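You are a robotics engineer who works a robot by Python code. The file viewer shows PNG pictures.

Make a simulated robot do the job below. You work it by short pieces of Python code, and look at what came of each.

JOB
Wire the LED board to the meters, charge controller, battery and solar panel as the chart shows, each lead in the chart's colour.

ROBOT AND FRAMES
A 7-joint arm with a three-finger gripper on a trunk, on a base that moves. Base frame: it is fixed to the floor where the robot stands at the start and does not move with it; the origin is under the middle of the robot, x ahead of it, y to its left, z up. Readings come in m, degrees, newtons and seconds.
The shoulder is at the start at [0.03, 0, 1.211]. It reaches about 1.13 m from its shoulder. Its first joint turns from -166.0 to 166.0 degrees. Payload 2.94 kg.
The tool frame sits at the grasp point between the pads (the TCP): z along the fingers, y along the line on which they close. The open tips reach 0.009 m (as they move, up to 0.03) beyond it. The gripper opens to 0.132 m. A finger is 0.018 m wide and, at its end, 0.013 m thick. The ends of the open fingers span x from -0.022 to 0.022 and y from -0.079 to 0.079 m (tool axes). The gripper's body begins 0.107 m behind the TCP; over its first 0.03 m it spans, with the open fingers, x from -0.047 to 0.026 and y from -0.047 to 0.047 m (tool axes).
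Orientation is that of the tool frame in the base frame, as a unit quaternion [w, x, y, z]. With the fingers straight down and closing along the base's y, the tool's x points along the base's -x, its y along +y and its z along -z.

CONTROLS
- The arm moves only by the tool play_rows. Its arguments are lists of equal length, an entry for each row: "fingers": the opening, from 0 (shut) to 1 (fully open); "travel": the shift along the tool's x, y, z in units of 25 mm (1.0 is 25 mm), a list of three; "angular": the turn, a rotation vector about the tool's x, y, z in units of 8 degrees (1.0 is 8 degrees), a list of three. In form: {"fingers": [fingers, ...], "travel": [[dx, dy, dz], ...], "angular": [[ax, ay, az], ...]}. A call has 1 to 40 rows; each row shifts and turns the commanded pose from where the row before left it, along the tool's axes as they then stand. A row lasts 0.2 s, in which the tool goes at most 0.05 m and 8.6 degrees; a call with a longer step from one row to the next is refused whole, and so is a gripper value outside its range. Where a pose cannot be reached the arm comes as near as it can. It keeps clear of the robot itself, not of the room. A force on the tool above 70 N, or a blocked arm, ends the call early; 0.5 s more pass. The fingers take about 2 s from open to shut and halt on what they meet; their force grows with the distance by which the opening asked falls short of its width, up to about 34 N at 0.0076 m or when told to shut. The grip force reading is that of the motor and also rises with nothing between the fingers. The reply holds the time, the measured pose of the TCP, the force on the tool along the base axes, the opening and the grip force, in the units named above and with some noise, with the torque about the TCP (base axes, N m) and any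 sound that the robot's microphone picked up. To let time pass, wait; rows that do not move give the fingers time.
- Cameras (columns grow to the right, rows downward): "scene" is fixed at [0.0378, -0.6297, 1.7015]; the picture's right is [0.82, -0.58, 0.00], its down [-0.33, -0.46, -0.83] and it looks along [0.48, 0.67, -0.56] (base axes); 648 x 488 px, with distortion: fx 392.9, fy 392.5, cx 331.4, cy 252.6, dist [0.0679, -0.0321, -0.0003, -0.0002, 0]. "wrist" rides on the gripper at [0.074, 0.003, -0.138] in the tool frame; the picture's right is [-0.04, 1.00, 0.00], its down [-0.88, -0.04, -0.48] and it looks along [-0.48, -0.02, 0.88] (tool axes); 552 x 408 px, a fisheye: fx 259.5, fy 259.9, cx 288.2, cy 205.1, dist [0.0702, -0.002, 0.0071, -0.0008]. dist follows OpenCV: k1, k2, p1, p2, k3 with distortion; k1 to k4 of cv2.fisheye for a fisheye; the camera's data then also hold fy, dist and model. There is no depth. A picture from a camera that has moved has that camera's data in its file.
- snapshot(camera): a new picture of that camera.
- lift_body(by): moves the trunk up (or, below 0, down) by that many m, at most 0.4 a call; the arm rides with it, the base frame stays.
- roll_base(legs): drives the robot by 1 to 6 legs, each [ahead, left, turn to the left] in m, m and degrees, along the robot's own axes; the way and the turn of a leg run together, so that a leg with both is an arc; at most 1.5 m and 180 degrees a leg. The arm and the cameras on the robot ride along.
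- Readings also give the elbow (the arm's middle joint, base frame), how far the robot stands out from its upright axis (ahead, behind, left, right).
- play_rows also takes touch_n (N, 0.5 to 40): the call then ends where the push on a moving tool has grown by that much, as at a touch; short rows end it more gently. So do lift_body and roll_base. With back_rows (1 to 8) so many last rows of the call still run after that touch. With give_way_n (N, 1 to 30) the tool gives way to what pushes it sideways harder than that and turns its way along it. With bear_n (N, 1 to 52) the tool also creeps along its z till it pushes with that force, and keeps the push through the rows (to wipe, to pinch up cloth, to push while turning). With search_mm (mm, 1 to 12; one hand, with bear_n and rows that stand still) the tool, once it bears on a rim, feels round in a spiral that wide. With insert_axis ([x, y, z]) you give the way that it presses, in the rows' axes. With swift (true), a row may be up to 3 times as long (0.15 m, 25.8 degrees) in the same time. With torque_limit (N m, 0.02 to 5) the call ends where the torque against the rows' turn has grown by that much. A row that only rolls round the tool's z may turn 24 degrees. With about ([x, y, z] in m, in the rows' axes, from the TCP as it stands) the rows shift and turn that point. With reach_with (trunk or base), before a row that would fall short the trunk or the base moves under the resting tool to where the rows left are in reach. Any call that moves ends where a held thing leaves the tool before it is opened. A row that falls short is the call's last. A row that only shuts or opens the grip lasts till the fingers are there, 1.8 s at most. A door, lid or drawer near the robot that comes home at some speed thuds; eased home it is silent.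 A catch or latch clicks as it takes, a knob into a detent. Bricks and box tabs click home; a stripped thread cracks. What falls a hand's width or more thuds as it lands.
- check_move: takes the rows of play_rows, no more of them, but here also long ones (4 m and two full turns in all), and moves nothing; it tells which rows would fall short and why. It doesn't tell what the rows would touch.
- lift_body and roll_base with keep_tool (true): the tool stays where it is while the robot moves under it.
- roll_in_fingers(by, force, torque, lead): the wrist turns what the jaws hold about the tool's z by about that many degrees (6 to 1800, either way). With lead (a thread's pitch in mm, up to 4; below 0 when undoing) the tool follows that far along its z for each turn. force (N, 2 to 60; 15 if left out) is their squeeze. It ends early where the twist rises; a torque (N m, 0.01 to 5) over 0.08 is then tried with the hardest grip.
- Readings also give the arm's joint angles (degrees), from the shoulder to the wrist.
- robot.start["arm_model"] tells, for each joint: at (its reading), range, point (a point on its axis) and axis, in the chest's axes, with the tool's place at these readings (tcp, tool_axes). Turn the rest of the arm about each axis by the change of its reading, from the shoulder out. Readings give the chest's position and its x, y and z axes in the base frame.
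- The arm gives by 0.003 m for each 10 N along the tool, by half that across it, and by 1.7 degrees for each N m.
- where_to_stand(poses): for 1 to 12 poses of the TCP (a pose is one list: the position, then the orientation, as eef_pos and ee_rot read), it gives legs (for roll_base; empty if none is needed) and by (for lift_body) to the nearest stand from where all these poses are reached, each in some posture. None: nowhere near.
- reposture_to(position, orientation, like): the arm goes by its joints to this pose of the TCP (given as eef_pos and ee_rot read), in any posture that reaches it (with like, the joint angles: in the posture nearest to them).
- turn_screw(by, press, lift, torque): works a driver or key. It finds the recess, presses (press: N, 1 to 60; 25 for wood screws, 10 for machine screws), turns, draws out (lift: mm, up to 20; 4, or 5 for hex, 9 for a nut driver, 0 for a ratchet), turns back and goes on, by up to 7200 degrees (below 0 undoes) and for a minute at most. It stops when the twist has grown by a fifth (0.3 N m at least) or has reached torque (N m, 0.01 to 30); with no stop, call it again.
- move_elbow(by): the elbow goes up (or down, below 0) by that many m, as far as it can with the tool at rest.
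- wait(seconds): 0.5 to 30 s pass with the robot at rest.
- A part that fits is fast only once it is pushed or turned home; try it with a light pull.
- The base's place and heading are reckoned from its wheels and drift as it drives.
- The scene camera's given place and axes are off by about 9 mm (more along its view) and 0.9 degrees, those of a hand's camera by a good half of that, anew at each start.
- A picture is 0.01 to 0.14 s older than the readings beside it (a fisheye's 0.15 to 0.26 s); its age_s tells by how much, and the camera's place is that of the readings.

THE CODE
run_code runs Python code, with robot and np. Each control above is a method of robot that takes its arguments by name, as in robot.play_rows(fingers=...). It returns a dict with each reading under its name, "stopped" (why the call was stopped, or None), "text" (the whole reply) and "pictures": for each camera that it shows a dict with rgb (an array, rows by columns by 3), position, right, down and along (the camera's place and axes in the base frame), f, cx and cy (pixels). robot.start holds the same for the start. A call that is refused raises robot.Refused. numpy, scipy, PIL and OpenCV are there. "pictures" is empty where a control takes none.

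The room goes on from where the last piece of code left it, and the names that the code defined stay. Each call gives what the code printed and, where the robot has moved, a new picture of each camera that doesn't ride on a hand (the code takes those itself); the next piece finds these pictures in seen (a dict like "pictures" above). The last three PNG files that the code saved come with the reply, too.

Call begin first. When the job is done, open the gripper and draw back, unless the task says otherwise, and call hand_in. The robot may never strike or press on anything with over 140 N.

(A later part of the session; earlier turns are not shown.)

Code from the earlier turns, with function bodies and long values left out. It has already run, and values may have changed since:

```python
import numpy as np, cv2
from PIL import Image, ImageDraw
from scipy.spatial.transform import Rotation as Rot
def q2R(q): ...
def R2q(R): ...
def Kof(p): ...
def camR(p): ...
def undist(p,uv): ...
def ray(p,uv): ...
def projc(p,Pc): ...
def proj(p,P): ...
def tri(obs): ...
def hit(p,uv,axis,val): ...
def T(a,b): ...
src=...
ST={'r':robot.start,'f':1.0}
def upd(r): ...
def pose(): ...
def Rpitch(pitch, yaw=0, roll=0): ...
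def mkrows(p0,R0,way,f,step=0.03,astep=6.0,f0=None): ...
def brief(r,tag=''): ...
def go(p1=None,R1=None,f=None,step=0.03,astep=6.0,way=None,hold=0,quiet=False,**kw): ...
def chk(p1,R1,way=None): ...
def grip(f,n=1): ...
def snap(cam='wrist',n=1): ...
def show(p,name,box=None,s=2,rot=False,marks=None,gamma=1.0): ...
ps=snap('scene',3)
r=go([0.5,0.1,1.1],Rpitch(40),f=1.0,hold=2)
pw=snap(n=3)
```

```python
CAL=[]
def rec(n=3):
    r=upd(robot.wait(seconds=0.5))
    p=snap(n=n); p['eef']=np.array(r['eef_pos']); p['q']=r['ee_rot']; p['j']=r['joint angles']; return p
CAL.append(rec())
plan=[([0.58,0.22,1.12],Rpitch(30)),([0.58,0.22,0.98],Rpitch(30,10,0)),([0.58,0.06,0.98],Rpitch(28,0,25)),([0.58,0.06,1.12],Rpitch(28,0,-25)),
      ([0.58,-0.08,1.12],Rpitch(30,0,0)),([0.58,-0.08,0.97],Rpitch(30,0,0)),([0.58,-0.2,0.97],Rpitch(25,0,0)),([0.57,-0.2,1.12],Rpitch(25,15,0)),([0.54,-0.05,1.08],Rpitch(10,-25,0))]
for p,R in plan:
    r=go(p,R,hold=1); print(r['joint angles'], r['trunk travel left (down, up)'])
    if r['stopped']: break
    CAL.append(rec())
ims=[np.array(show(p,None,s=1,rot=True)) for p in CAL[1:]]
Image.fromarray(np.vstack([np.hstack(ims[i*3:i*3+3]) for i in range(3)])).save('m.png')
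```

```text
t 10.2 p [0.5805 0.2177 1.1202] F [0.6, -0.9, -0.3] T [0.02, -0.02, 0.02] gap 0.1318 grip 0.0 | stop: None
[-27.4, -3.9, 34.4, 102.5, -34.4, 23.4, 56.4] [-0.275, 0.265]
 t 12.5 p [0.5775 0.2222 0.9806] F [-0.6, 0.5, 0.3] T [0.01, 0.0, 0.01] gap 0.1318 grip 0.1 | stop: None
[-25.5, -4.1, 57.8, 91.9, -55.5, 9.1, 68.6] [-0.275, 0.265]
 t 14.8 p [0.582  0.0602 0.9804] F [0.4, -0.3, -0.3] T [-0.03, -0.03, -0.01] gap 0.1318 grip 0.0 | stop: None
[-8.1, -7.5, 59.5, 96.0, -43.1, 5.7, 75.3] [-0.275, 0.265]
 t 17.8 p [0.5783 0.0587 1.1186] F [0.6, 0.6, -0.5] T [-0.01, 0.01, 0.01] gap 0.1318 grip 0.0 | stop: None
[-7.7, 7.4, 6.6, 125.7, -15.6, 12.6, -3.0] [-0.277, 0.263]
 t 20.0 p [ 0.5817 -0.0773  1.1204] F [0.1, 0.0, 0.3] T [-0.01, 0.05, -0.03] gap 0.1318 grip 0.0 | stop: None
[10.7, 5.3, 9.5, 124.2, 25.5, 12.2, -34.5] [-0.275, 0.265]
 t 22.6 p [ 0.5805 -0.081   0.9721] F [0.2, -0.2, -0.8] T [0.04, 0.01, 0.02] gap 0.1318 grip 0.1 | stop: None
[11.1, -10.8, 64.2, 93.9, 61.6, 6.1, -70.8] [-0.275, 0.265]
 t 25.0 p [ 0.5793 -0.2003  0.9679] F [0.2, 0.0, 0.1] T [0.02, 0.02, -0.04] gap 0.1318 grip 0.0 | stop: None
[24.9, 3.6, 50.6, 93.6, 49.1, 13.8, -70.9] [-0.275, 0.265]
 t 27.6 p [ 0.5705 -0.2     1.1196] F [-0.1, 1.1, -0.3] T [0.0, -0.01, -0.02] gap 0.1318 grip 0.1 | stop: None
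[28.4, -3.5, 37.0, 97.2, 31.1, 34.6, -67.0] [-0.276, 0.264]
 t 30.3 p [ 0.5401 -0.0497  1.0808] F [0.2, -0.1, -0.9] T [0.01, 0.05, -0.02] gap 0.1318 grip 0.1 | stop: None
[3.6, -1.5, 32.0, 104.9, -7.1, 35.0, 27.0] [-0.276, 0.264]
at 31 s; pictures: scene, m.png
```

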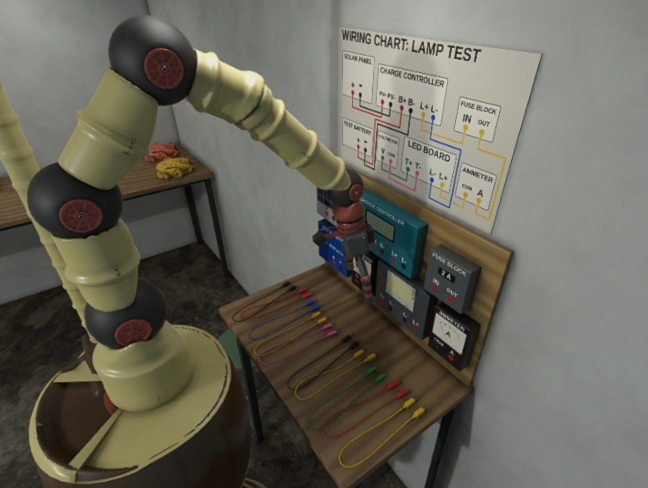

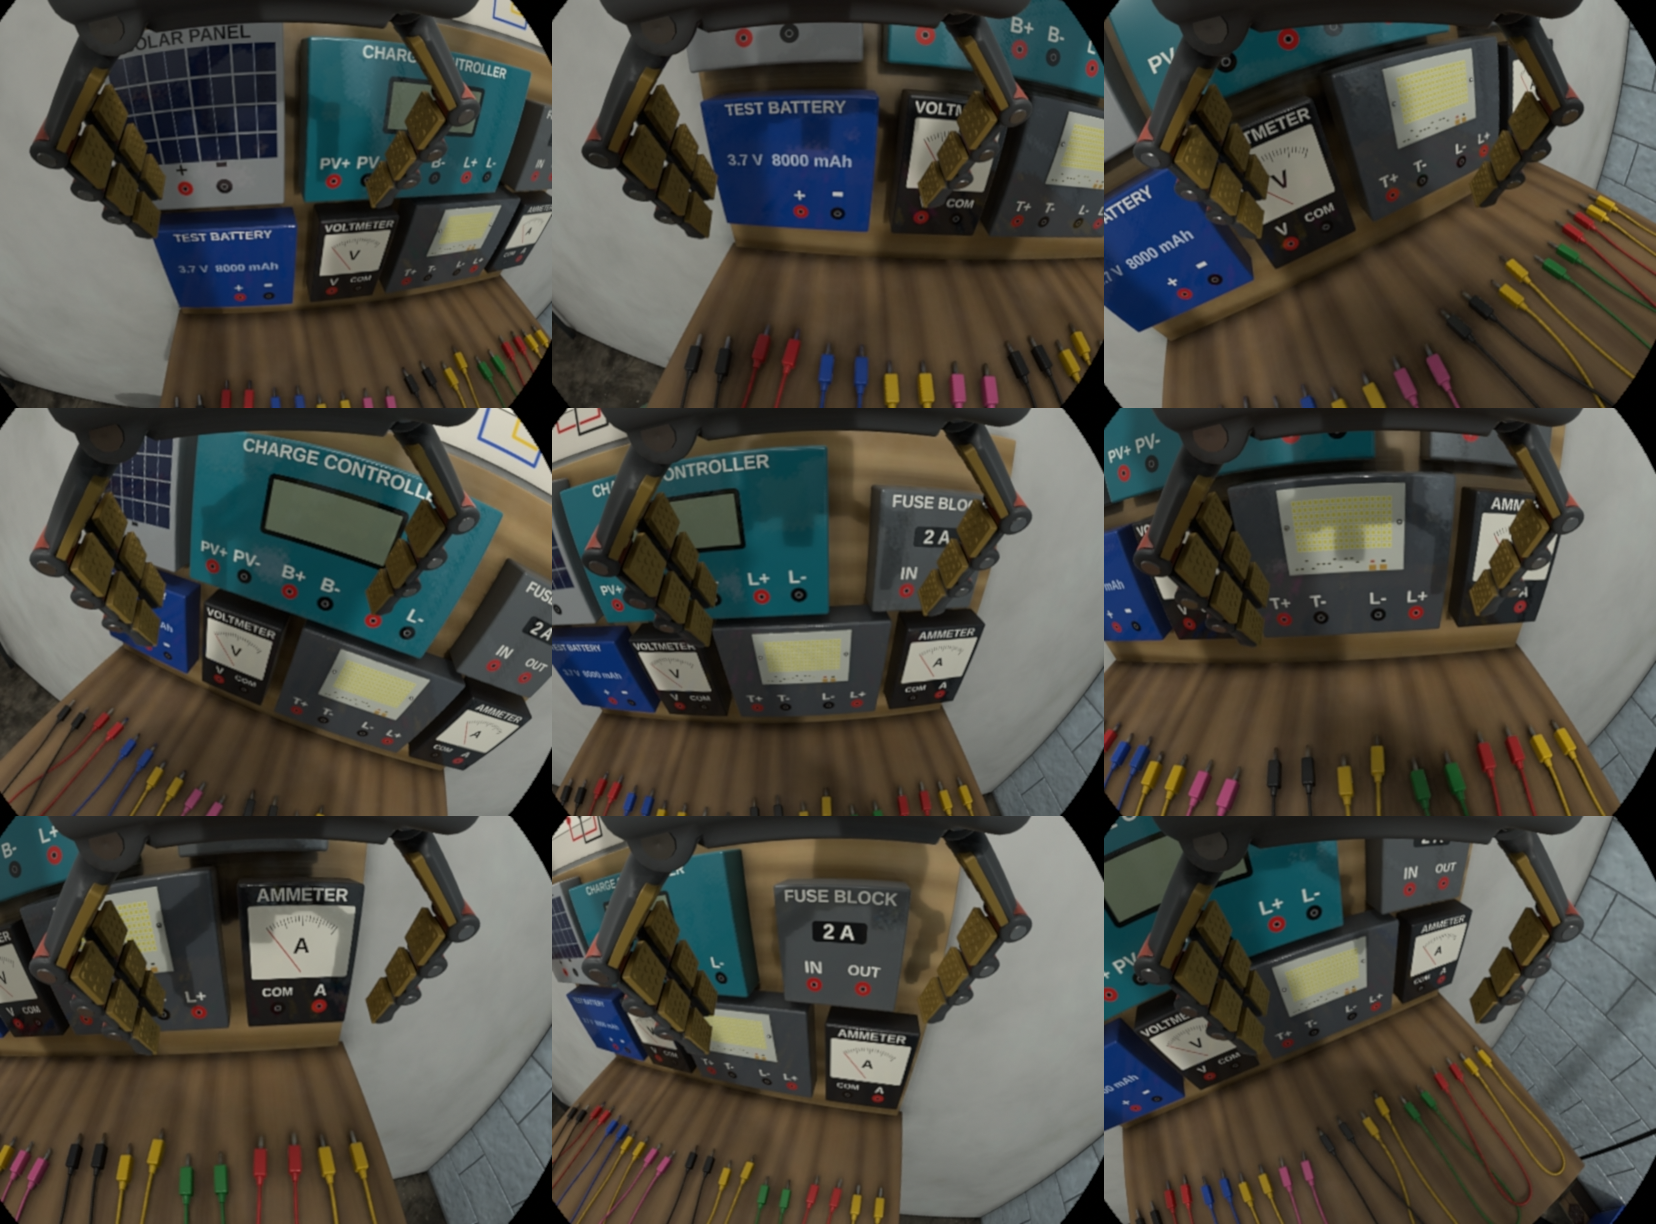

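```python
from scipy.optimize import least_squares
def unrot(u,v,s=2): return np.array([(552*s-1-u+.5)/s-.5,(408*s-1-v+.5)/s-.5])
pix={'PV+':(448,331),'PV-':(507,328),'B+':(583,325),'B-':(640,323),'CL+':(713,321),'IN':(891,321),'OUT':(938,321),'bat+':(334,558),'bat-':(382,557),'V':(496,553),'VCOM':(548,551),'T+':(651,543),'T-':(698,539),'LL-':(766,531),'LL+':(807,526),'ACOM':(884,515),'A':(921,509)}
S={k:hit(CAL[0],unrot(*v),0,0.675) for k,v in pix.items()}
S['sol+']=np.array([0.675,0.2997,1.09]);S['sol-']=np.array([0.675,0.2595,1.09]);S['CL-']=S['CL+']+[0,-0.038,0]
for k in S: print(k,S[k])
RED=['sol+','PV+','B+','CL+','IN','OUT','bat+','V','T+','LL+','A']
def rect(p,C,e1,e2,half,res):
    n1=int(round(half[0]/res));n2=int(round(half[1]/res))
    a,b=np.meshgrid(np.arange(-n1,n1+1)*res,np.arange(-n2,n2+1)*res)
    P=np.array(C)+a[...,None]*np.array(e1)+b[...,None]*np.array(e2)
    uv=proj(p,P.reshape(-1,3)).reshape(a.shape+(2,)).astype(np.float32)
    return cv2.remap(p['rgb'],uv[...,0],uv[...,1],cv2.INTER_CUBIC),P
def findred(p,C):
    im,P=rect(p,C,[0,-1,0],[0,0,-1],(0.02,0.02),0.00025)
    f=im.astype(float); red=(f[...,0]-np.maximum(f[...,1],f[...,2]))
    m=(red>0.5*red.max())&(f[...,0]>1.7*f[...,1])
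    if red.max()<35 or m.sum()<500: return None,im
    cs,_=cv2.findContours(m.astype(np.uint8),cv2.RETR_EXTERNAL,cv2.CHAIN_APPROX_NONE)
    c=max(cs,key=cv2.contourArea)
    if len(c)<20: return None,im
    (u,v),(a,b),ang=cv2.fitEllipse(c)
    if not(50<a<85 and 50<b<85) or max(a,b)/min(a,b)>1.25: return None,im
    X=np.array(C)+np.array([0,-(u-80)*0.00025,-(v-80)*0.00025])
    return (proj(p,X)[0],a*.25,b*.25),im
OBS=[];rows=[]
for i,p in enumerate(CAL):
    row=[]
    for k in RED:
        o,im=findred(p,S[k]); im=im.copy()
        if o is not None: OBS.append((i,k,o[0],o[1],o[2])); im[:6]=(0,255,0)
        row.append(im)
    rows.append(np.hstack(row))
Image.fromarray(np.vstack(rows)).save('m.png'); print(len(OBS),np.mean([o[3:] for o in OBS],0))
```

```text
PV+ [0.675  0.1438 1.0829]
PV- [0.675  0.1062 1.0833]
B+ [0.675  0.0579 1.0837]
B- [0.675  0.0207 1.0842]
CL+ [ 0.675  -0.0295  1.085 ]
IN [ 0.675  -0.1769  1.0862]
OUT [ 0.675  -0.2261  1.0873]
bat+ [0.675  0.2519 0.9061]
bat- [0.675  0.2118 0.9074]
V [0.675  0.122  0.9093]
VCOM [0.675  0.082  0.9091]
T+ [0.675  0.001  0.9105]
T- [ 0.675  -0.0379  0.9105]
LL- [ 0.675  -0.0977  0.9116]
LL+ [ 0.675  -0.1369  0.9118]
ACOM [ 0.675  -0.2191  0.9126]
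A [ 0.675  -0.2639  0.913 ]
sol+ [0.675  0.2997 1.09  ]
sol- [0.675  0.2595 1.09  ]
CL- [ 0.675  -0.0675  1.085 ]
68 [15.3189 16.0225]
at 31 s; pictures: m.png
```

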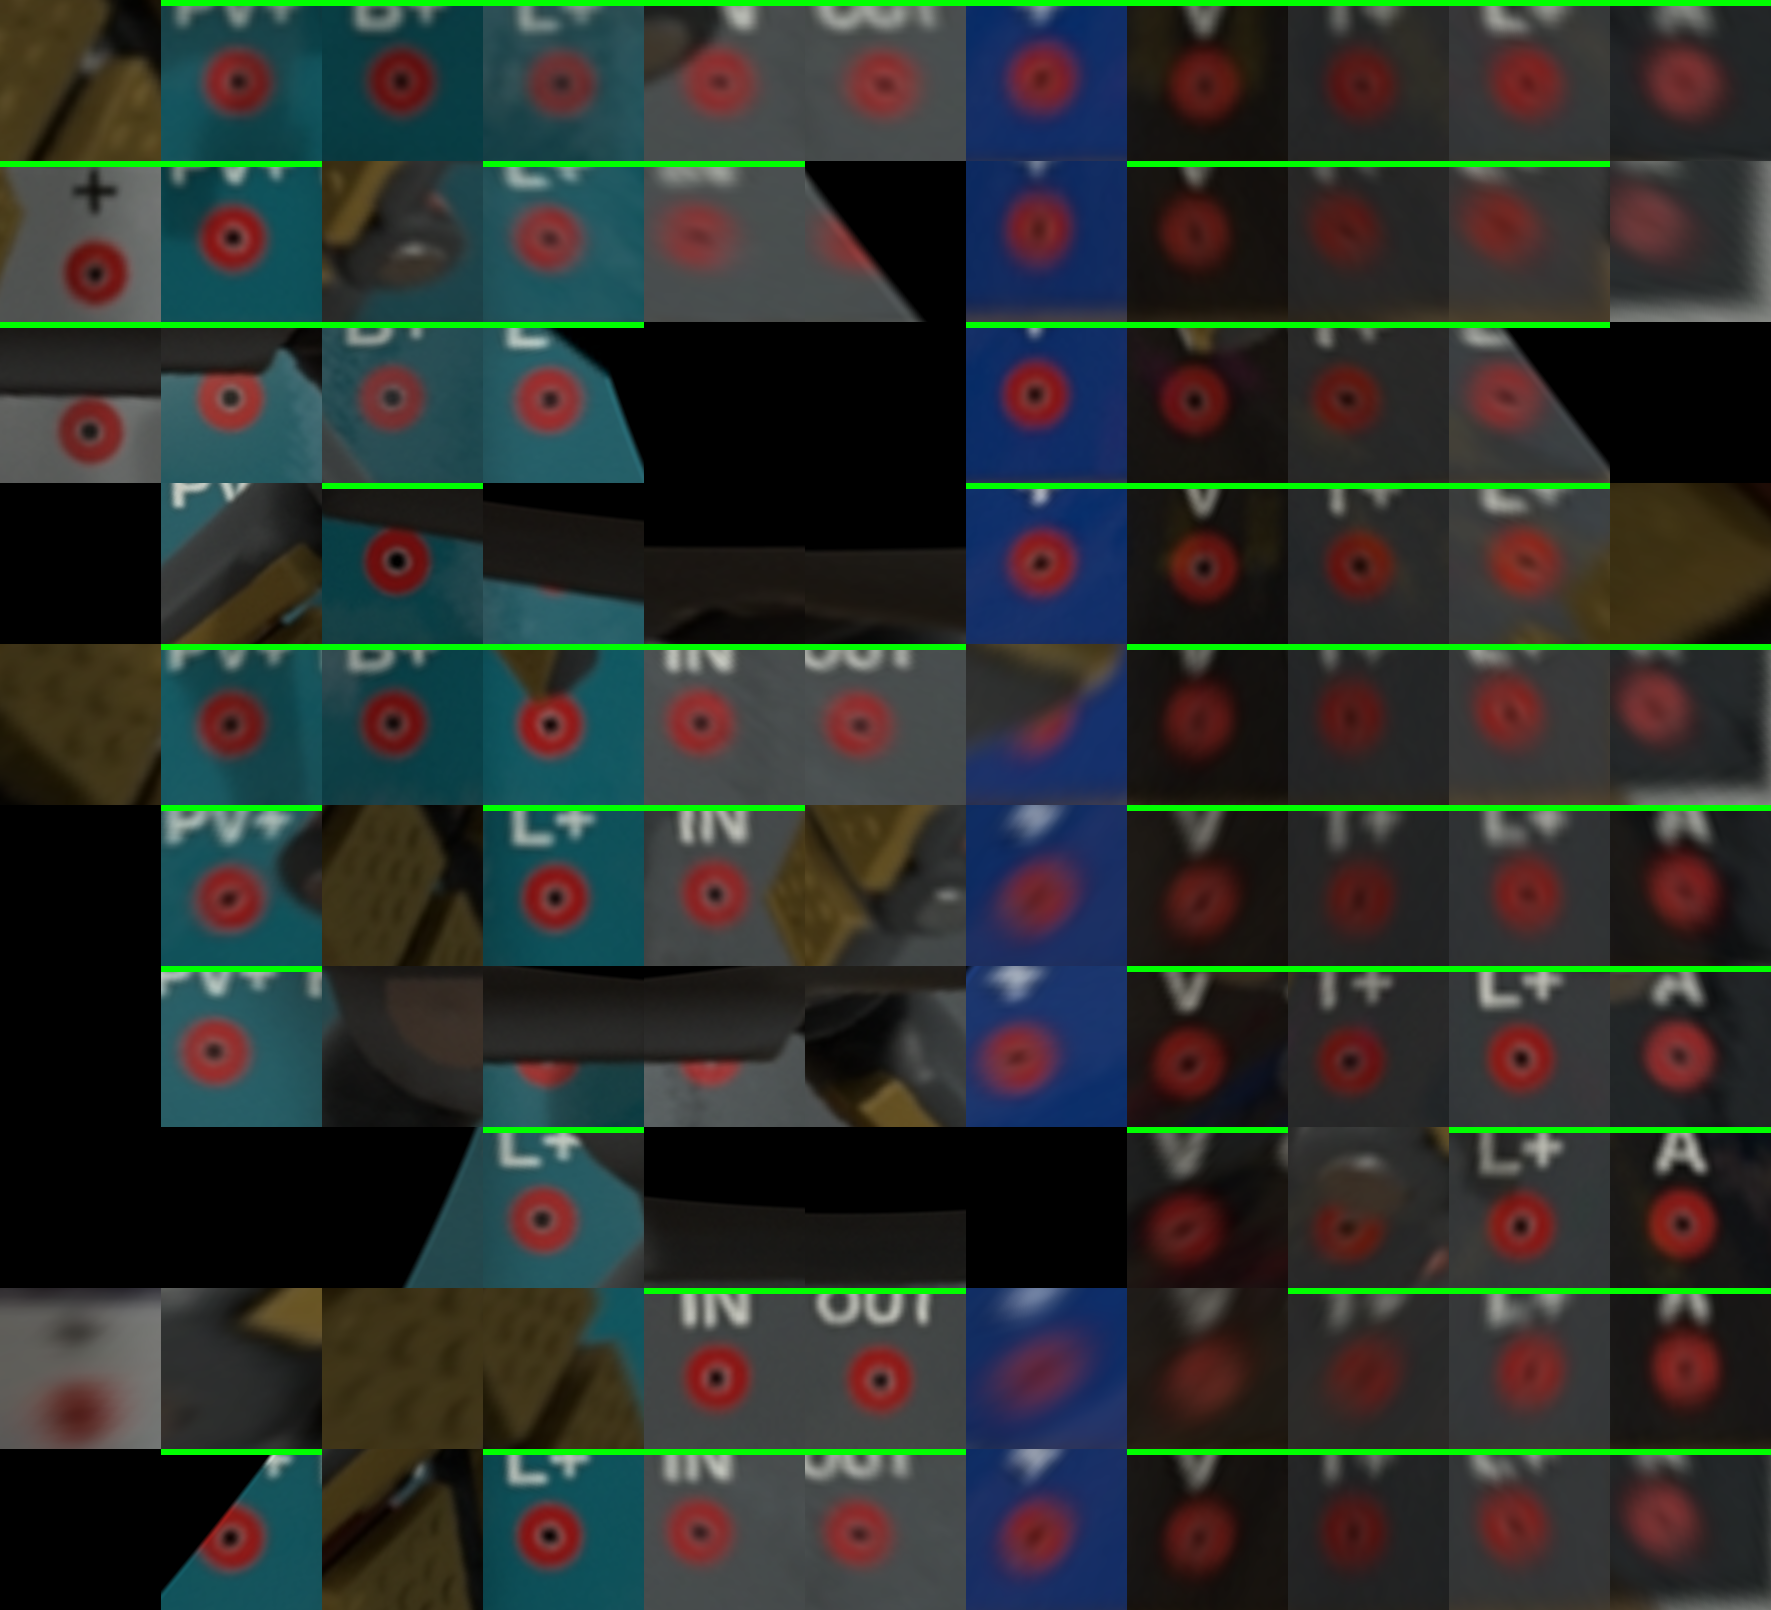

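```python
bad={(2,'PV+'),(3,'B+'),(4,'CL+'),(9,'PV+'),(2,'LL+')}
O=[o for o in OBS if (o[0],o[1]) not in bad]
def corr(p,h):
    q=dict(p); R=camR(p); R2=R@Rot.from_rotvec(h[:3]).as_matrix()
    q['position']=np.array(p['position'])+R@h[3:6]; q['right'],q['down'],q['along']=R2.T
    return q
def res(x,perview=False):
    h=x[:6]; P=x[6:6+3*len(RED)].reshape(-1,3); cs=[corr(p,h) for p in CAL]
    out=[]
    if perview:
        d=x[6+3*len(RED):].reshape(-1,6); cs=[corr(c,dd) for c,dd in zip(cs,d)]
        out+=list((d/np.array([.002]*3+[.0005]*3)).ravel()*0.15)
    for i,k,uv,_,_ in O: out+=list(proj(cs[i],P[RED.index(k)])[0]-uv)
    out+=list(h/np.array([.01]*3+[.005]*3)*0.15)
    return np.array(out)
x0=np.r_[np.zeros(6),np.array([S[k] for k in RED]).ravel()]
s1=least_squares(res,x0,x_scale=0.001,loss='soft_l1',f_scale=0.5)
print(np.degrees(s1.x[:3]),s1.x[3:6]*1000,np.sqrt(np.mean(s1.fun[:-6]**2)))
for k,P in zip(RED,s1.x[6:].reshape(-1,3)): print(k,P)
s2=least_squares(res,np.r_[s1.x,np.zeros(6*len(CAL))],args=(True,),x_scale=0.001,loss='soft_l1',f_scale=0.5)
print(np.degrees(s2.x[:3]),s2.x[3:6]*1000,np.sqrt(np.mean(s2.fun[60:-6]**2)))
for k,P in zip(RED,s2.x[6:39].reshape(-1,3)): print(k,P)
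d=s2.x[39:].reshape(-1,6); print(np.c_[np.degrees(d[:,:3]),d[:,3:]*1000])
for p in CAL:
    R=q2R(p['q']); print(R.T@(p['position']-p['eef']), R.T@camR(p)[:,0],R.T@camR(p)[:,2])
```

```text
[ 0.4043 -0.0398  0.7273] [ 1.1619 -4.7414  6.2858] 0.39116490322313285
sol+ [0.6772 0.2964 1.0743]
PV+ [0.6768 0.1459 1.0745]
B+ [0.6777 0.0597 1.0742]
CL+ [ 0.6768 -0.0266  1.0741]
IN [ 0.6772 -0.1739  1.0738]
OUT [ 0.6773 -0.2238  1.0738]
bat+ [0.6807 0.2568 0.898 ]
V [0.6774 0.1261 0.8992]
T+ [0.6772 0.006  0.8991]
LL+ [ 0.6769 -0.1338  0.8991]
A [ 0.6771 -0.2611  0.8987]
[ 0.5501 -0.0713  0.642 ] [ 0.3656 -3.2099  5.6052] 0.039825969378690575
sol+ [0.6772 0.2949 1.0753]
PV+ [0.6771 0.1451 1.0752]
B+ [0.677  0.059  1.0753]
CL+ [ 0.6766 -0.0277  1.0754]
IN [ 0.6767 -0.1745  1.0756]
OUT [ 0.6768 -0.2243  1.0755]
bat+ [0.6764 0.2545 0.9006]
V [0.677  0.1249 0.9002]
T+ [0.6768 0.0048 0.9002]
LL+ [ 0.6765 -0.1348  0.9005]
A [ 0.6765 -0.2617  0.9006]
[[ 0.0429  0.0376 -0.1097  0.7483  0.1718 -0.0329]
 [ 0.0305 -0.0563 -0.0323 -0.3461  0.317  -0.0305]
 [-0.0401 -0.0347  0.0909 -0.3098 -0.2108 -0.0486]
 [ 0.1648  0.0375 -0.0692 -0.0071 -0.6342  0.0788]
 [ 0.0211 -0.0158  0.0645  0.181  -0.3385 -0.1567]
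 [-0.0729  0.0554  0.0207 -0.1407  0.0459  0.1651]
 [-0.0088 -0.0517  0.0326 -0.0581 -0.0037  0.572 ]
 [-0.0575  0.0148 -0.0167  0.1091  0.2263  0.1084]
 [ 0.0085  0.0264  0.0271  0.245   0.0402 -0.2132]
 [-0.0562 -0.0163  0.0146 -0.3705  0.3194 -0.3679]]
[ 0.073   0.0018 -0.1387] [-0.0445  0.999  -0.0045] [-0.4736 -0.0171  0.8806]
[ 0.0746  0.0044 -0.1371] [-0.0412  0.9991 -0.0028] [-0.4772 -0.0172  0.8786]
[ 0.0729  0.0051 -0.138 ] [-0.0442  0.999   0.0038] [-0.4743 -0.0244  0.88  ]
[ 0.0725  0.0041 -0.1386] [-0.0444  0.999   0.0007] [-0.4772 -0.0219  0.8785]
[ 0.0725  0.003  -0.1386] [-0.0414  0.9991 -0.001 ] [-0.4743 -0.0188  0.8802]
[ 0.0737  0.0031 -0.1382] [-0.0445  0.999   0.0023] [-0.4738 -0.0231  0.8803]
[ 0.0745  0.0037 -0.1376] [-0.0424  0.9991  0.0014] [-0.4764 -0.0214  0.879 ]
[ 0.0727  0.0032 -0.1384] [-0.0449  0.999  -0.0016] [-0.4734 -0.0198  0.8806]
[ 0.074   0.0031 -0.1388] [-0.045   0.999   0.0036] [-0.4756 -0.0246  0.8793]
[ 0.0738  0.0047 -0.1376] [-0.0422  0.9991 -0.    ] [-0.475  -0.0201  0.8798]
at 31 s; pictures: none, as the robot has not moved
```

```python
Rtc0=Rot.from_matrix([q2R(p['q']).T@camR(p) for p in CAL]).mean().as_matrix(); ptc0=np.mean([q2R(p['q']).T@(p['position']-p['eef']) for p in CAL],0)
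print(Rtc0,ptc0)
CALc=CAL
def fromeef(p):
    q=dict(p);R=q2R(p['q']);q['position']=p['eef']+R@ptc0;q['right'],q['down'],q['along']=(R@Rtc0).T;return q
CAL=[fromeef(p) for p in CALc]
s3=least_squares(res,x0,x_scale=0.001,loss='soft_l1',f_scale=0.5)
print(np.degrees(s3.x[:3]),s3.x[3:6]*1000,np.sqrt(np.mean(s3.fun[:-6]**2)))
s4=least_squares(res,np.r_[s3.x,np.zeros(6*len(CAL))],args=(True,),x_scale=0.001,loss='soft_l1',f_scale=0.5)
print(np.degrees(s4.x[:3]),s4.x[3:6]*1000,np.sqrt(np.mean(s4.fun[60:-6]**2)))
for k,P in zip(RED,s4.x[6:39].reshape(-1,3)): print(k,P)
d=s4.x[39:].reshape(-1,6); print(np.c_[np.degrees(d[:,:3]),d[:,3:]*1000])
CAL=CALc
for i in range(4):
    r=upd(robot.wait(seconds=1)); p=snap(); print(r['eef_pos'],r['ee_rot'],p['position'],p['along'])
```

```text
[[-0.0435 -0.8789 -0.4751]
 [ 0.9991 -0.0382 -0.0208]
 [ 0.0002 -0.4755  0.8797]] [ 0.0734  0.0036 -0.1382]
[0.5948 0.0871 0.6402] [-0.5156 -3.3435  4.2436] 0.38920886722397
[ 0.5617 -0.072   0.6957] [ 0.4635 -3.6923  5.3391] 0.050256521168877535
sol+ [0.6762 0.2942 1.0757]
PV+ [0.6762 0.1449 1.0752]
B+ [0.6756 0.059  1.0753]
CL+ [ 0.6755 -0.0276  1.0753]
IN [ 0.6754 -0.1742  1.0754]
OUT [ 0.6752 -0.2237  1.0754]
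bat+ [0.6757 0.2541 0.9009]
V [0.6758 0.1247 0.9007]
T+ [0.6756 0.005  0.9006]
LL+ [ 0.6751 -0.1343  0.9008]
A [ 0.6747 -0.2607  0.9011]
[[ 0.0537  0.1038  0.0523 -0.2715  0.455  -0.0852]
 [ 0.0054  0.1071 -0.0417  0.019  -0.455   0.5079]
 [-0.0355 -0.1044 -0.0031  0.1549  0.2369 -0.301 ]
 [-0.0628 -0.0117 -0.0202  0.1016  0.1552  0.0137]
 [ 0.0112  0.0297 -0.0135  0.1513  0.2666 -0.1524]
 [ 0.0156 -0.0827  0.0306 -0.6347 -0.3159 -0.0393]
 [ 0.0172 -0.0826 -0.0803  0.1398 -0.6024  0.2211]
 [-0.0202  0.1111  0.1025  0.1107  0.5927  0.2321]
 [ 0.0407 -0.116   0.0405 -0.0269 -0.0233 -0.2971]
 [-0.004   0.0428 -0.0389  0.2191 -0.3539 -0.0327]]
[0.541, -0.0507, 1.0796] [0.088, 0.217, 0.972, -0.021] [ 0.455  -0.0045  1.2015] [ 0.5565 -0.2878 -0.7794]
[0.541, -0.0507, 1.0796] [0.088, 0.217, 0.972, -0.021] [ 0.455  -0.0045  1.2015] [ 0.5565 -0.2877 -0.7794]
[0.541, -0.0507, 1.0795] [0.088, 0.217, 0.972, -0.021] [ 0.455  -0.0045  1.2015] [ 0.5565 -0.2877 -0.7794]
[0.541, -0.0507, 1.0796] [0.088, 0.217, 0.972, -0.021] [ 0.455  -0.0045  1.2015] [ 0.5566 -0.2878 -0.7793]
at 35 s; pictures: scene
```

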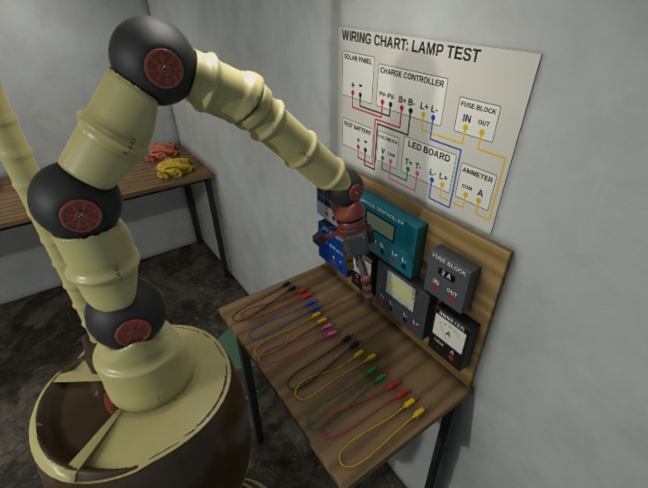

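```python
H=s2.x[:6].copy(); dd=s2.x[39:].reshape(-1,6)
CC=[corr(corr(p,H),d) for p,d in zip(CAL,dd)]
for k,P in zip(RED,s2.x[6:39].reshape(-1,3)): S[k]=P.copy()
XP=np.mean([S[k][0] for k in RED]); print(XP)
guess={'sol-':S['sol+']+[0,-.04,0],'PV-':S['PV+']+[0,-.038,0],'B-':S['B+']+[0,-.038,0],'CL-':S['CL+']+[0,-.038,0],'bat-':S['bat+']+[0,-.04,0],'VCOM':S['V']+[0,-.04,0],'T-':S['T+']+[0,-.04,0],'LL-':S['LL+']+[0,.04,0],'ACOM':S['A']+[0,.044,0]}
def ringfit(im,res=0.00025,rng=16):
    g=im.astype(np.float32).mean(2)
    n=14; a,b=np.meshgrid(np.arange(-n,n+1),np.arange(-n,n+1)); rr=np.hypot(a,b)*res*1000
    t=(np.exp(-((rr-3.0)/0.9)**2)-1.0*np.exp(-(rr/1.7)**2)).astype(np.float32)
    m=cv2.matchTemplate(g,t,cv2.TM_CCOEFF_NORMED); c=m.shape[0]//2
    w=m[c-rng:c+rng+1,c-rng:c+rng+1]; j,i=np.unravel_index(w.argmax(),w.shape)
    return (i-rng)*res,(j-rng)*res,w.max()
rows=[]
for k,C in guess.items():
    row=[];est=[]
    for p in CC:
        im,_=rect(p,C,[0,-1,0],[0,0,-1],(0.015,0.015),0.00025)
        a,b,sc=ringfit(im); row.append(np.clip(im*2.0,0,255).astype(np.uint8))
        if sc>0.7 and np.linalg.norm(p['position']-C)<0.3: est.append((C[1]-a,C[2]-b,sc))
    rows.append(np.hstack(row)); print(k,np.round(est,4).tolist())
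    if est: S[k]=np.r_[XP,np.median(est,0)[:2]]
Image.fromarray(np.vstack(rows)).save('m.png')
```

```text
0.6767979778278161
sol- [[0.2552, 1.075, 0.7135], [0.2552, 1.0753, 0.7618]]
PV- [[0.1081, 1.0757, 0.7794]]
B- [[0.0218, 1.0753, 0.7003]]
CL- [[-0.065, 1.0754, 0.7372], [-0.0647, 1.0754, 0.715]]
bat- []
VCOM []
T- []
LL- []
ACOM []
at 35 s; pictures: m.png
```

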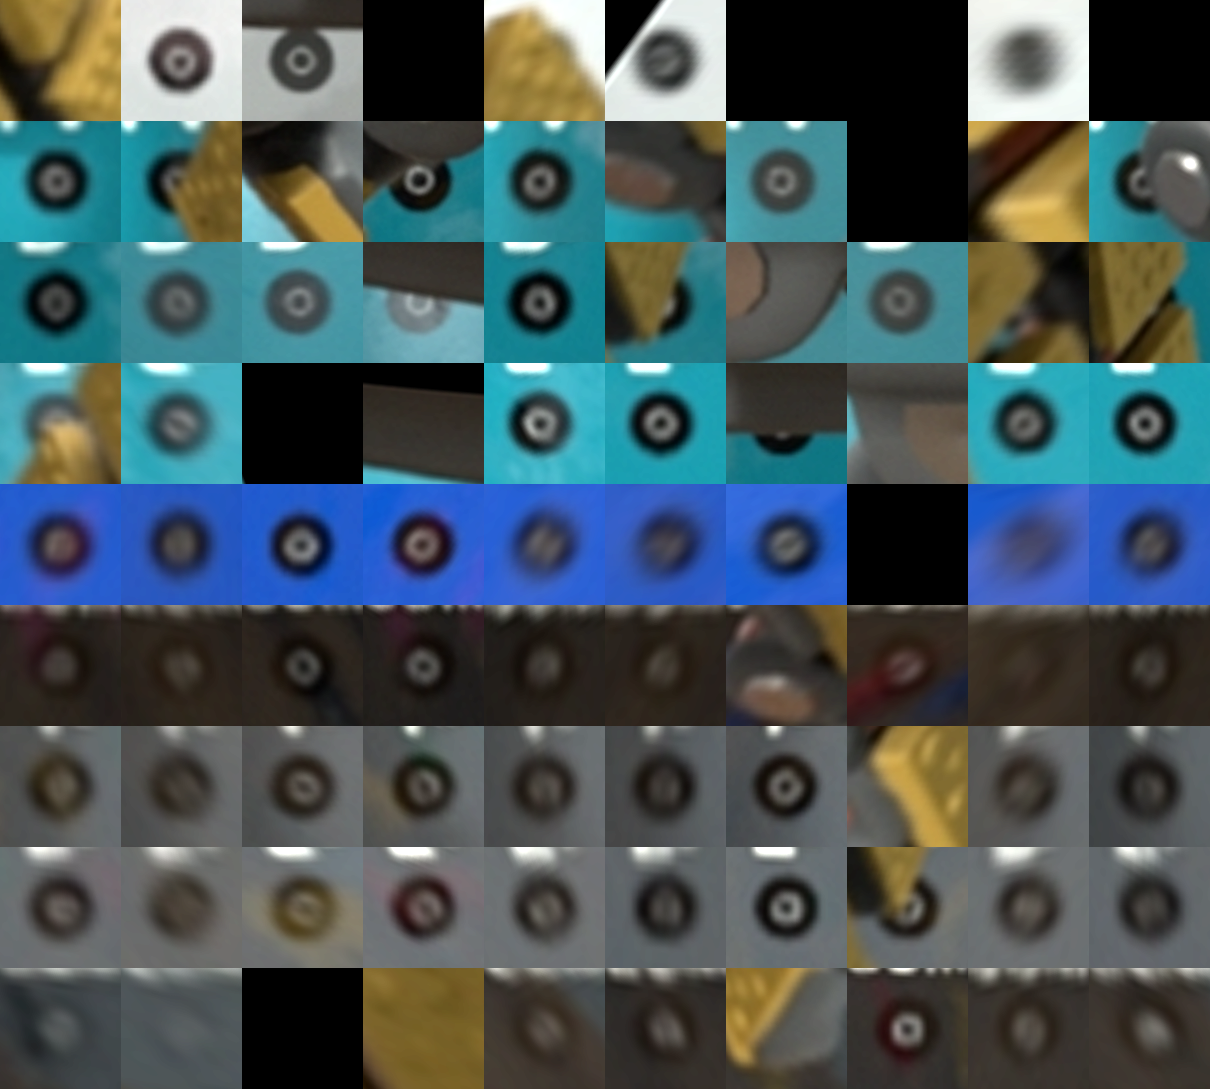

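```python
for k in ['bat-','VCOM','T-','LL-','ACOM']: S[k]=guess[k].copy()
S['PV-']=np.array([XP,0.1079,1.0753]);S['B-']=np.array([XP,0.0218,1.0753]);S['CL-']=np.array([XP,-0.0649,1.0754]);S['sol-']=np.array([XP,0.255,1.0753])
for k in S: S[k][0]=XP
src=r'''
# track the commanded pose
def view(n=3):
    r=upd(robot.wait(seconds=0.5))
    p=snap(n=n); p['eef']=np.array(r['eef_pos']); p['q']=r['ee_rot']; p['gap']=r['finger_gap']
    return corr(p,H)
'''
exec(src)
V=[]
for p,R in [([0.55,0.06,0.90],Rpitch(0)),([0.58,0.0,0.87],Rpitch(-5)),([0.52,0.1,0.87],Rpitch(10))]:
    r=go(p,R,hold=1); print(r['joint angles']); V.append(view())
for i,p in enumerate(V): show(p,f'v{i}.png',rot=True,s=2.5)
```

```text
t 37.7 p [0.5505 0.0606 0.8993] F [0.1, 0.7, 0.4] T [0.0, 0.0, 0.01] gap 0.1318 grip 0.1 | stop: None
[-6.6, 19.3, 37.7, 94.2, 0.2, 28.6, 6.5]
 t 39.5 p [ 0.5783 -0.0007  0.8708] F [0.1, 1.0, -0.1] T [0.03, 0.01, 0.01] gap 0.1318 grip 0.1 | stop: None
[0.2, 27.8, 35.5, 86.4, 0.3, 35.1, -0.4]
 t 41.5 p [0.521  0.1012 0.8688] F [-0.9, 0.1, -0.4] T [0.03, -0.08, -0.02] gap 0.1318 grip 0.0 | stop: None
[-12.5, 14.3, 45.4, 100.2, -10.4, 10.3, 22.3]
at 42 s; pictures: scene, v0.png, v1.png, v2.png
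```

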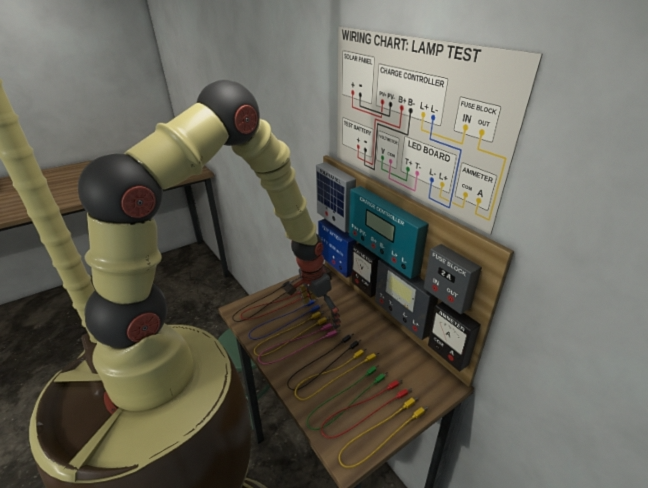

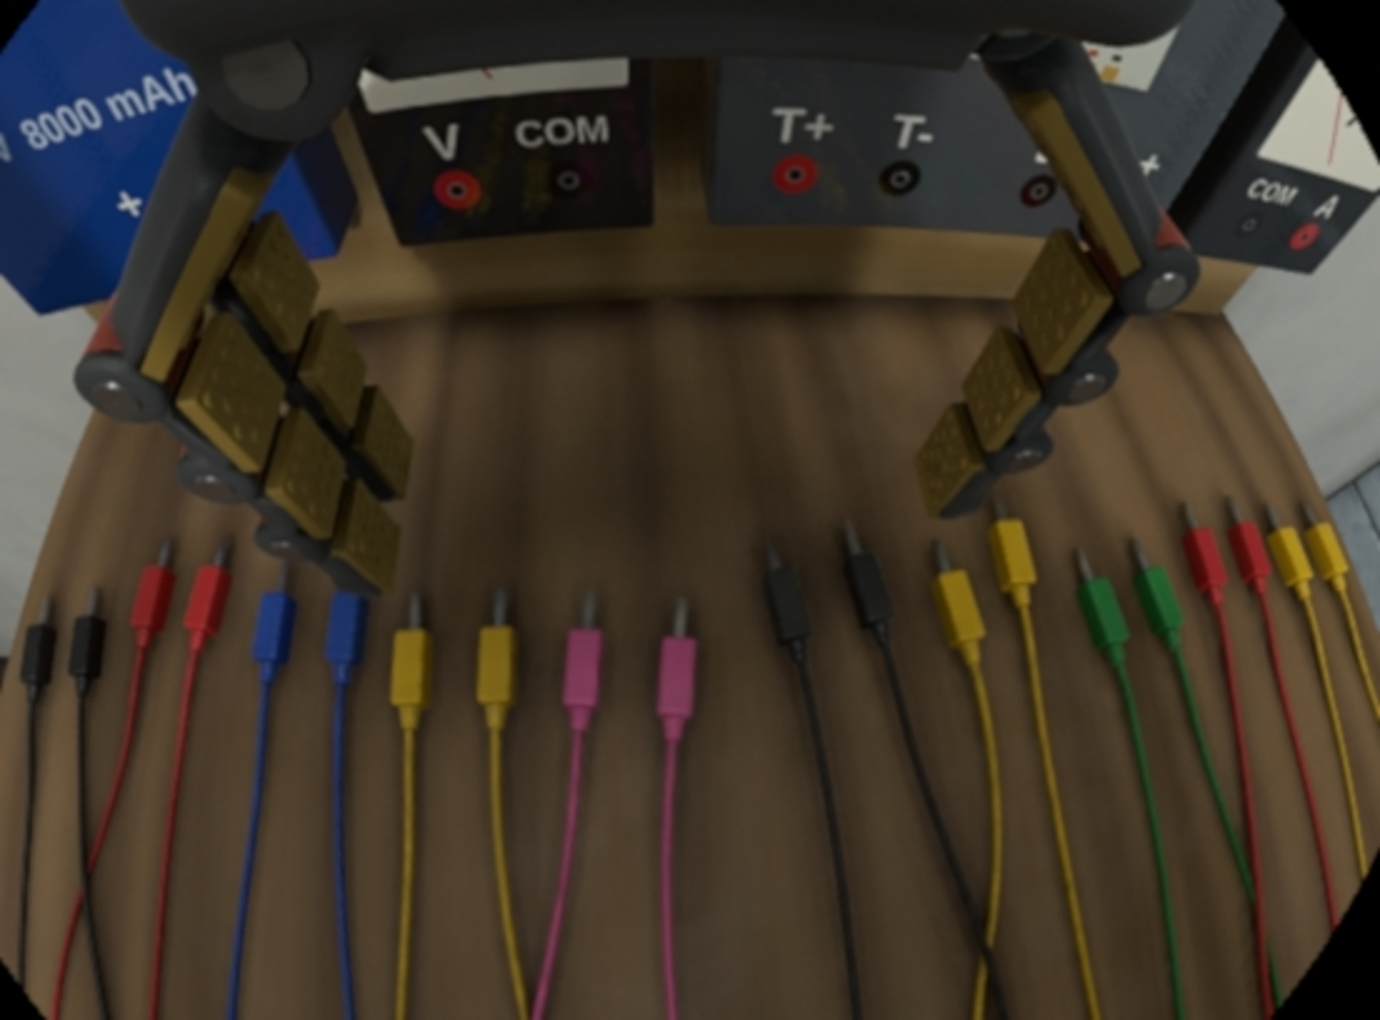

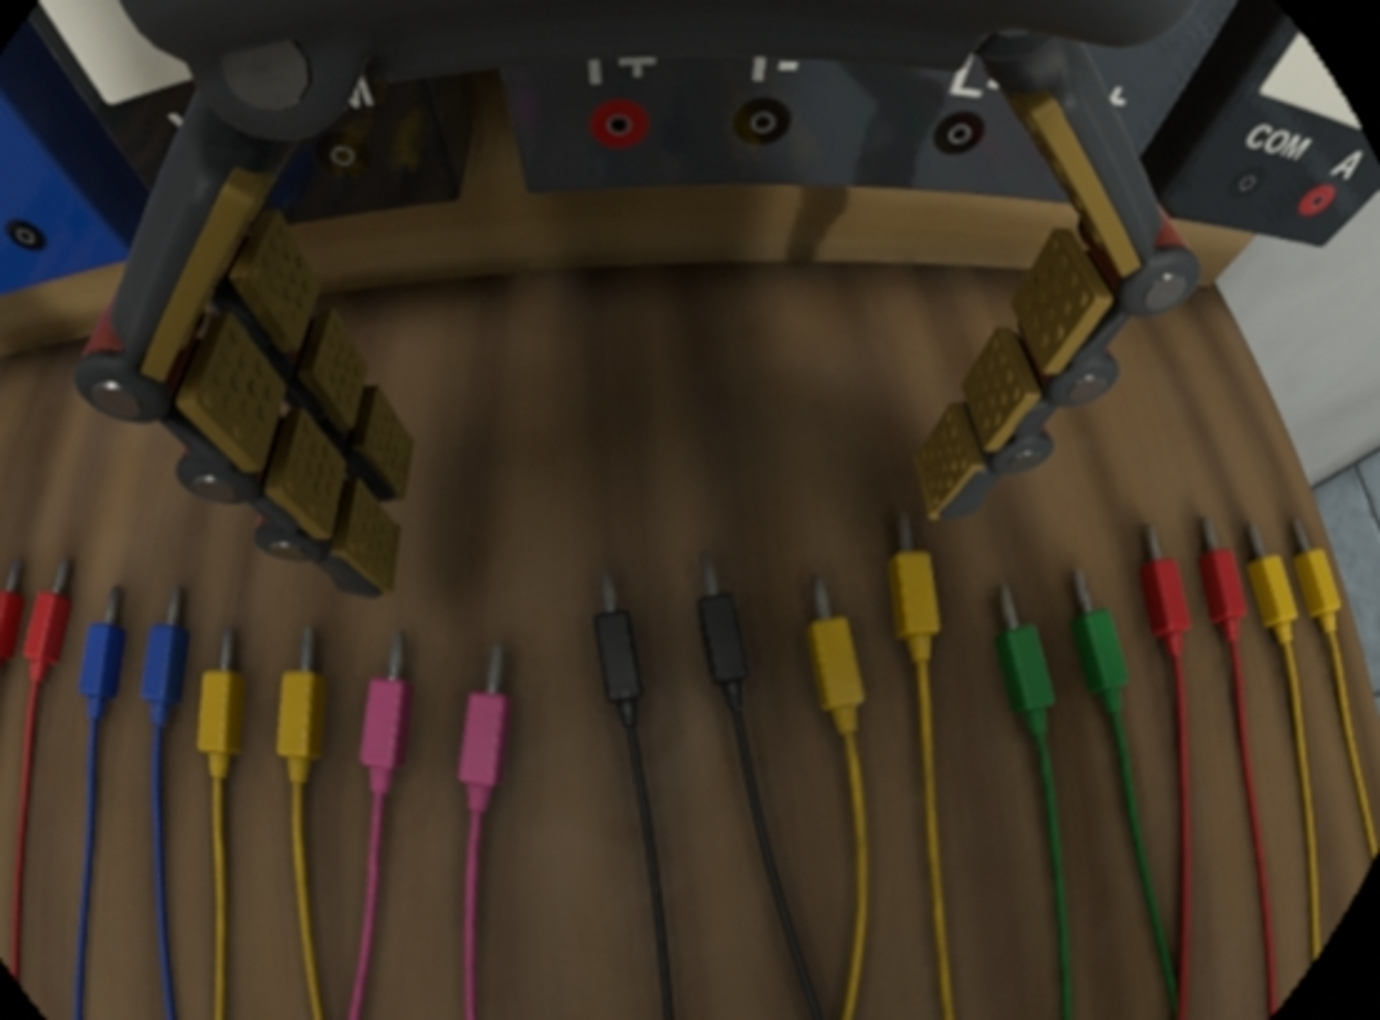

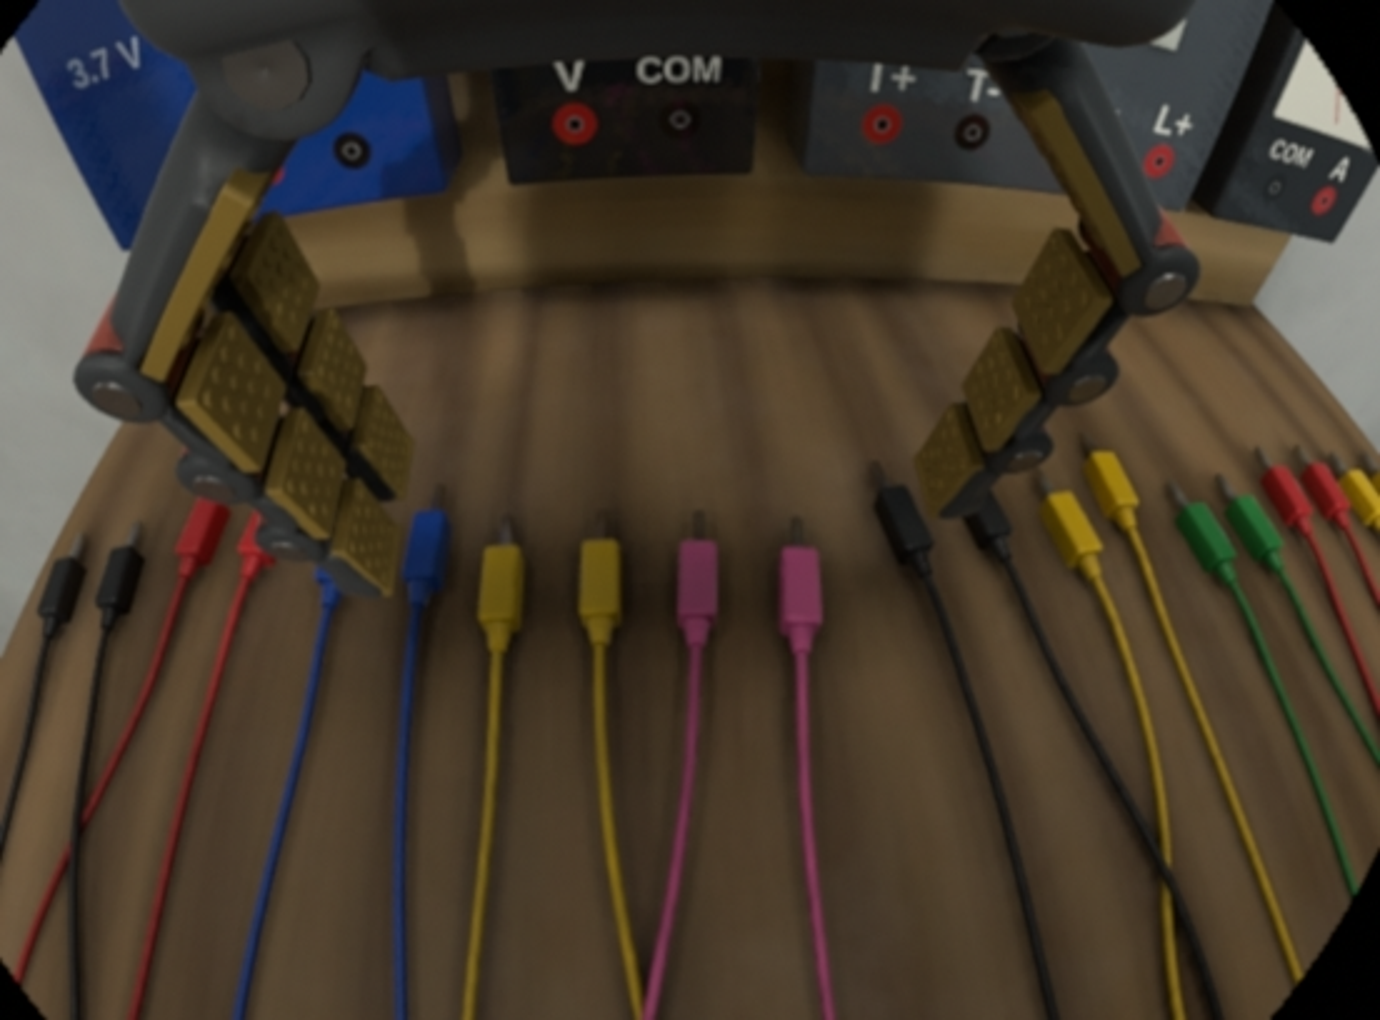

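```python
f={'FL':[(662,638),(471,694),(781,547)],'FR':[(697,639),(507,696),(818,547)],'RL':[(657,712),(459,783),(780,617)],'RR':[(692,714),(494,787),(822,617)],'tip':[(682,598),(498,645),(796,518)],'relief':[(673,738),(477,810),(801,651)]}
for k,v in f.items():
    print(k,*tri([(p,unrot(*uv,2.5)) for p,uv in zip(V,v)]))
ims=[]
for p in V:
    c=proj(p,[0.525,0.06,0.81])[0]
    ims.append(np.array(show(p,None,(c[0]-25,c[1]-45,c[0]+25,c[1]+45),10,rot=True,gamma=0.7))[:880,:490])
Image.fromarray(np.hstack(ims)).save('m.png')
```

```text
FL [0.541  0.0603 0.8106] [0.0003942452774232214, 0.0004962695745801966, 0.0008682255988043669]
FR [0.5398 0.0483 0.8116] [0.0006742462281660132, 3.8802478025940966e-05, 0.0006751269559858563]
RL [0.5145 0.064  0.8115] [0.0008286618038974311, 0.0012079407479178466, 0.0017771302788639276]
RR [0.5129 0.0522 0.8136] [0.0006670380477444898, 0.0005008862619834493, 0.0010294923807398486]
tip [0.5568 0.0522 0.8059] [0.0006886766420959994, 0.00040915593813319994, 0.00036431343959811237]
relief [0.5057 0.0589 0.8069] [0.0008140217836214105, 0.00045853068655655376, 0.000738442299133369]
at 42 s; pictures: m.png
```

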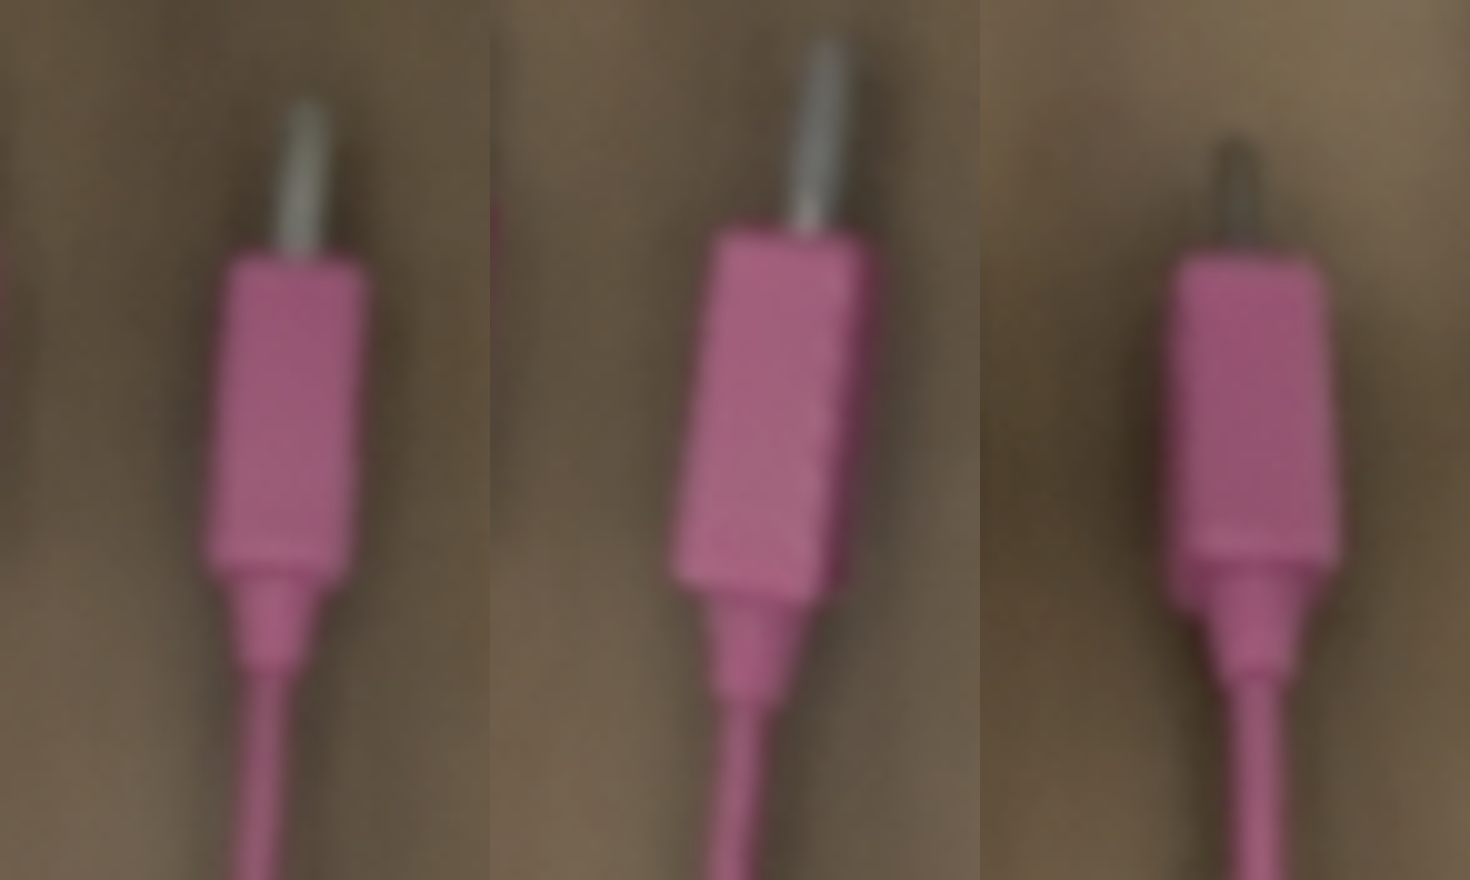

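```python
V2=[]
for p,R in [([0.50,0.27,0.92],Rpitch(-15)),([0.50,0.1,0.92],Rpitch(-15)),([0.50,-0.06,0.92],Rpitch(-15)),([0.50,-0.21,0.92],Rpitch(-15))]:
    r=go(p,R,hold=1); print(r['joint angles']); V2.append(view())
    if r['stopped']: break
def mosaic(ps,ys,z=0.803,res=0.0005,x0=0.27,x1=0.69,y0=-0.37,y1=0.42):
    C=[(x0+x1)/2,(y0+y1)/2,z]
    out=None
    for i,p in enumerate(ps):
        im,P=rect(p,C,[0,-1,0],[-1,0,0],((y1-y0)/2,(x1-x0)/2),res)
        if out is None: out=im.copy(); best=np.abs(P[...,1]-ys[i])
        else:
            d=np.abs(P[...,1]-ys[i]); m=d<best; out[m]=im[m]; best=np.minimum(best,d)
    return out
m=mosaic(V2,[0.27,0.1,-0.06,-0.21]); show(m,'m.png',s=1,gamma=0.75)
show(V2[1],'v1.png',rot=True,s=2.5,gamma=0.8)
```

```text
t 43.9 p [0.4997 0.2691 0.9202] F [0.7, 1.1, 0.5] T [0.0, 0.02, 0.0] gap 0.1318 grip 0.0 | stop: None
[-26.5, 28.0, 31.5, 84.2, 8.6, 50.0, 20.3]
 t 46.3 p [0.5006 0.1016 0.9191] F [-0.4, 0.1, 0.2] T [0.02, 0.01, -0.01] gap 0.1318 grip 0.1 | stop: None
[-10.6, 21.9, 34.8, 91.8, 3.7, 46.2, 7.8]
 t 48.6 p [ 0.4972 -0.0595  0.9205] F [-0.2, 0.0, 0.3] T [-0.01, 0.0, 0.02] gap 0.1318 grip 0.0 | stop: None
[6.5, 20.7, 35.4, 93.2, -2.3, 45.2, -4.5]
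 t 51.5 p [ 0.5028 -0.2117  0.9188] F [0.1, 0.4, -0.5] T [0.0, -0.01, -0.01] gap 0.1318 grip 0.0 | stop: None
[21.5, 25.6, 33.1, 87.0, -7.1, 48.4, -16.2]
at 52 s; pictures: scene, m.png, v1.png
```

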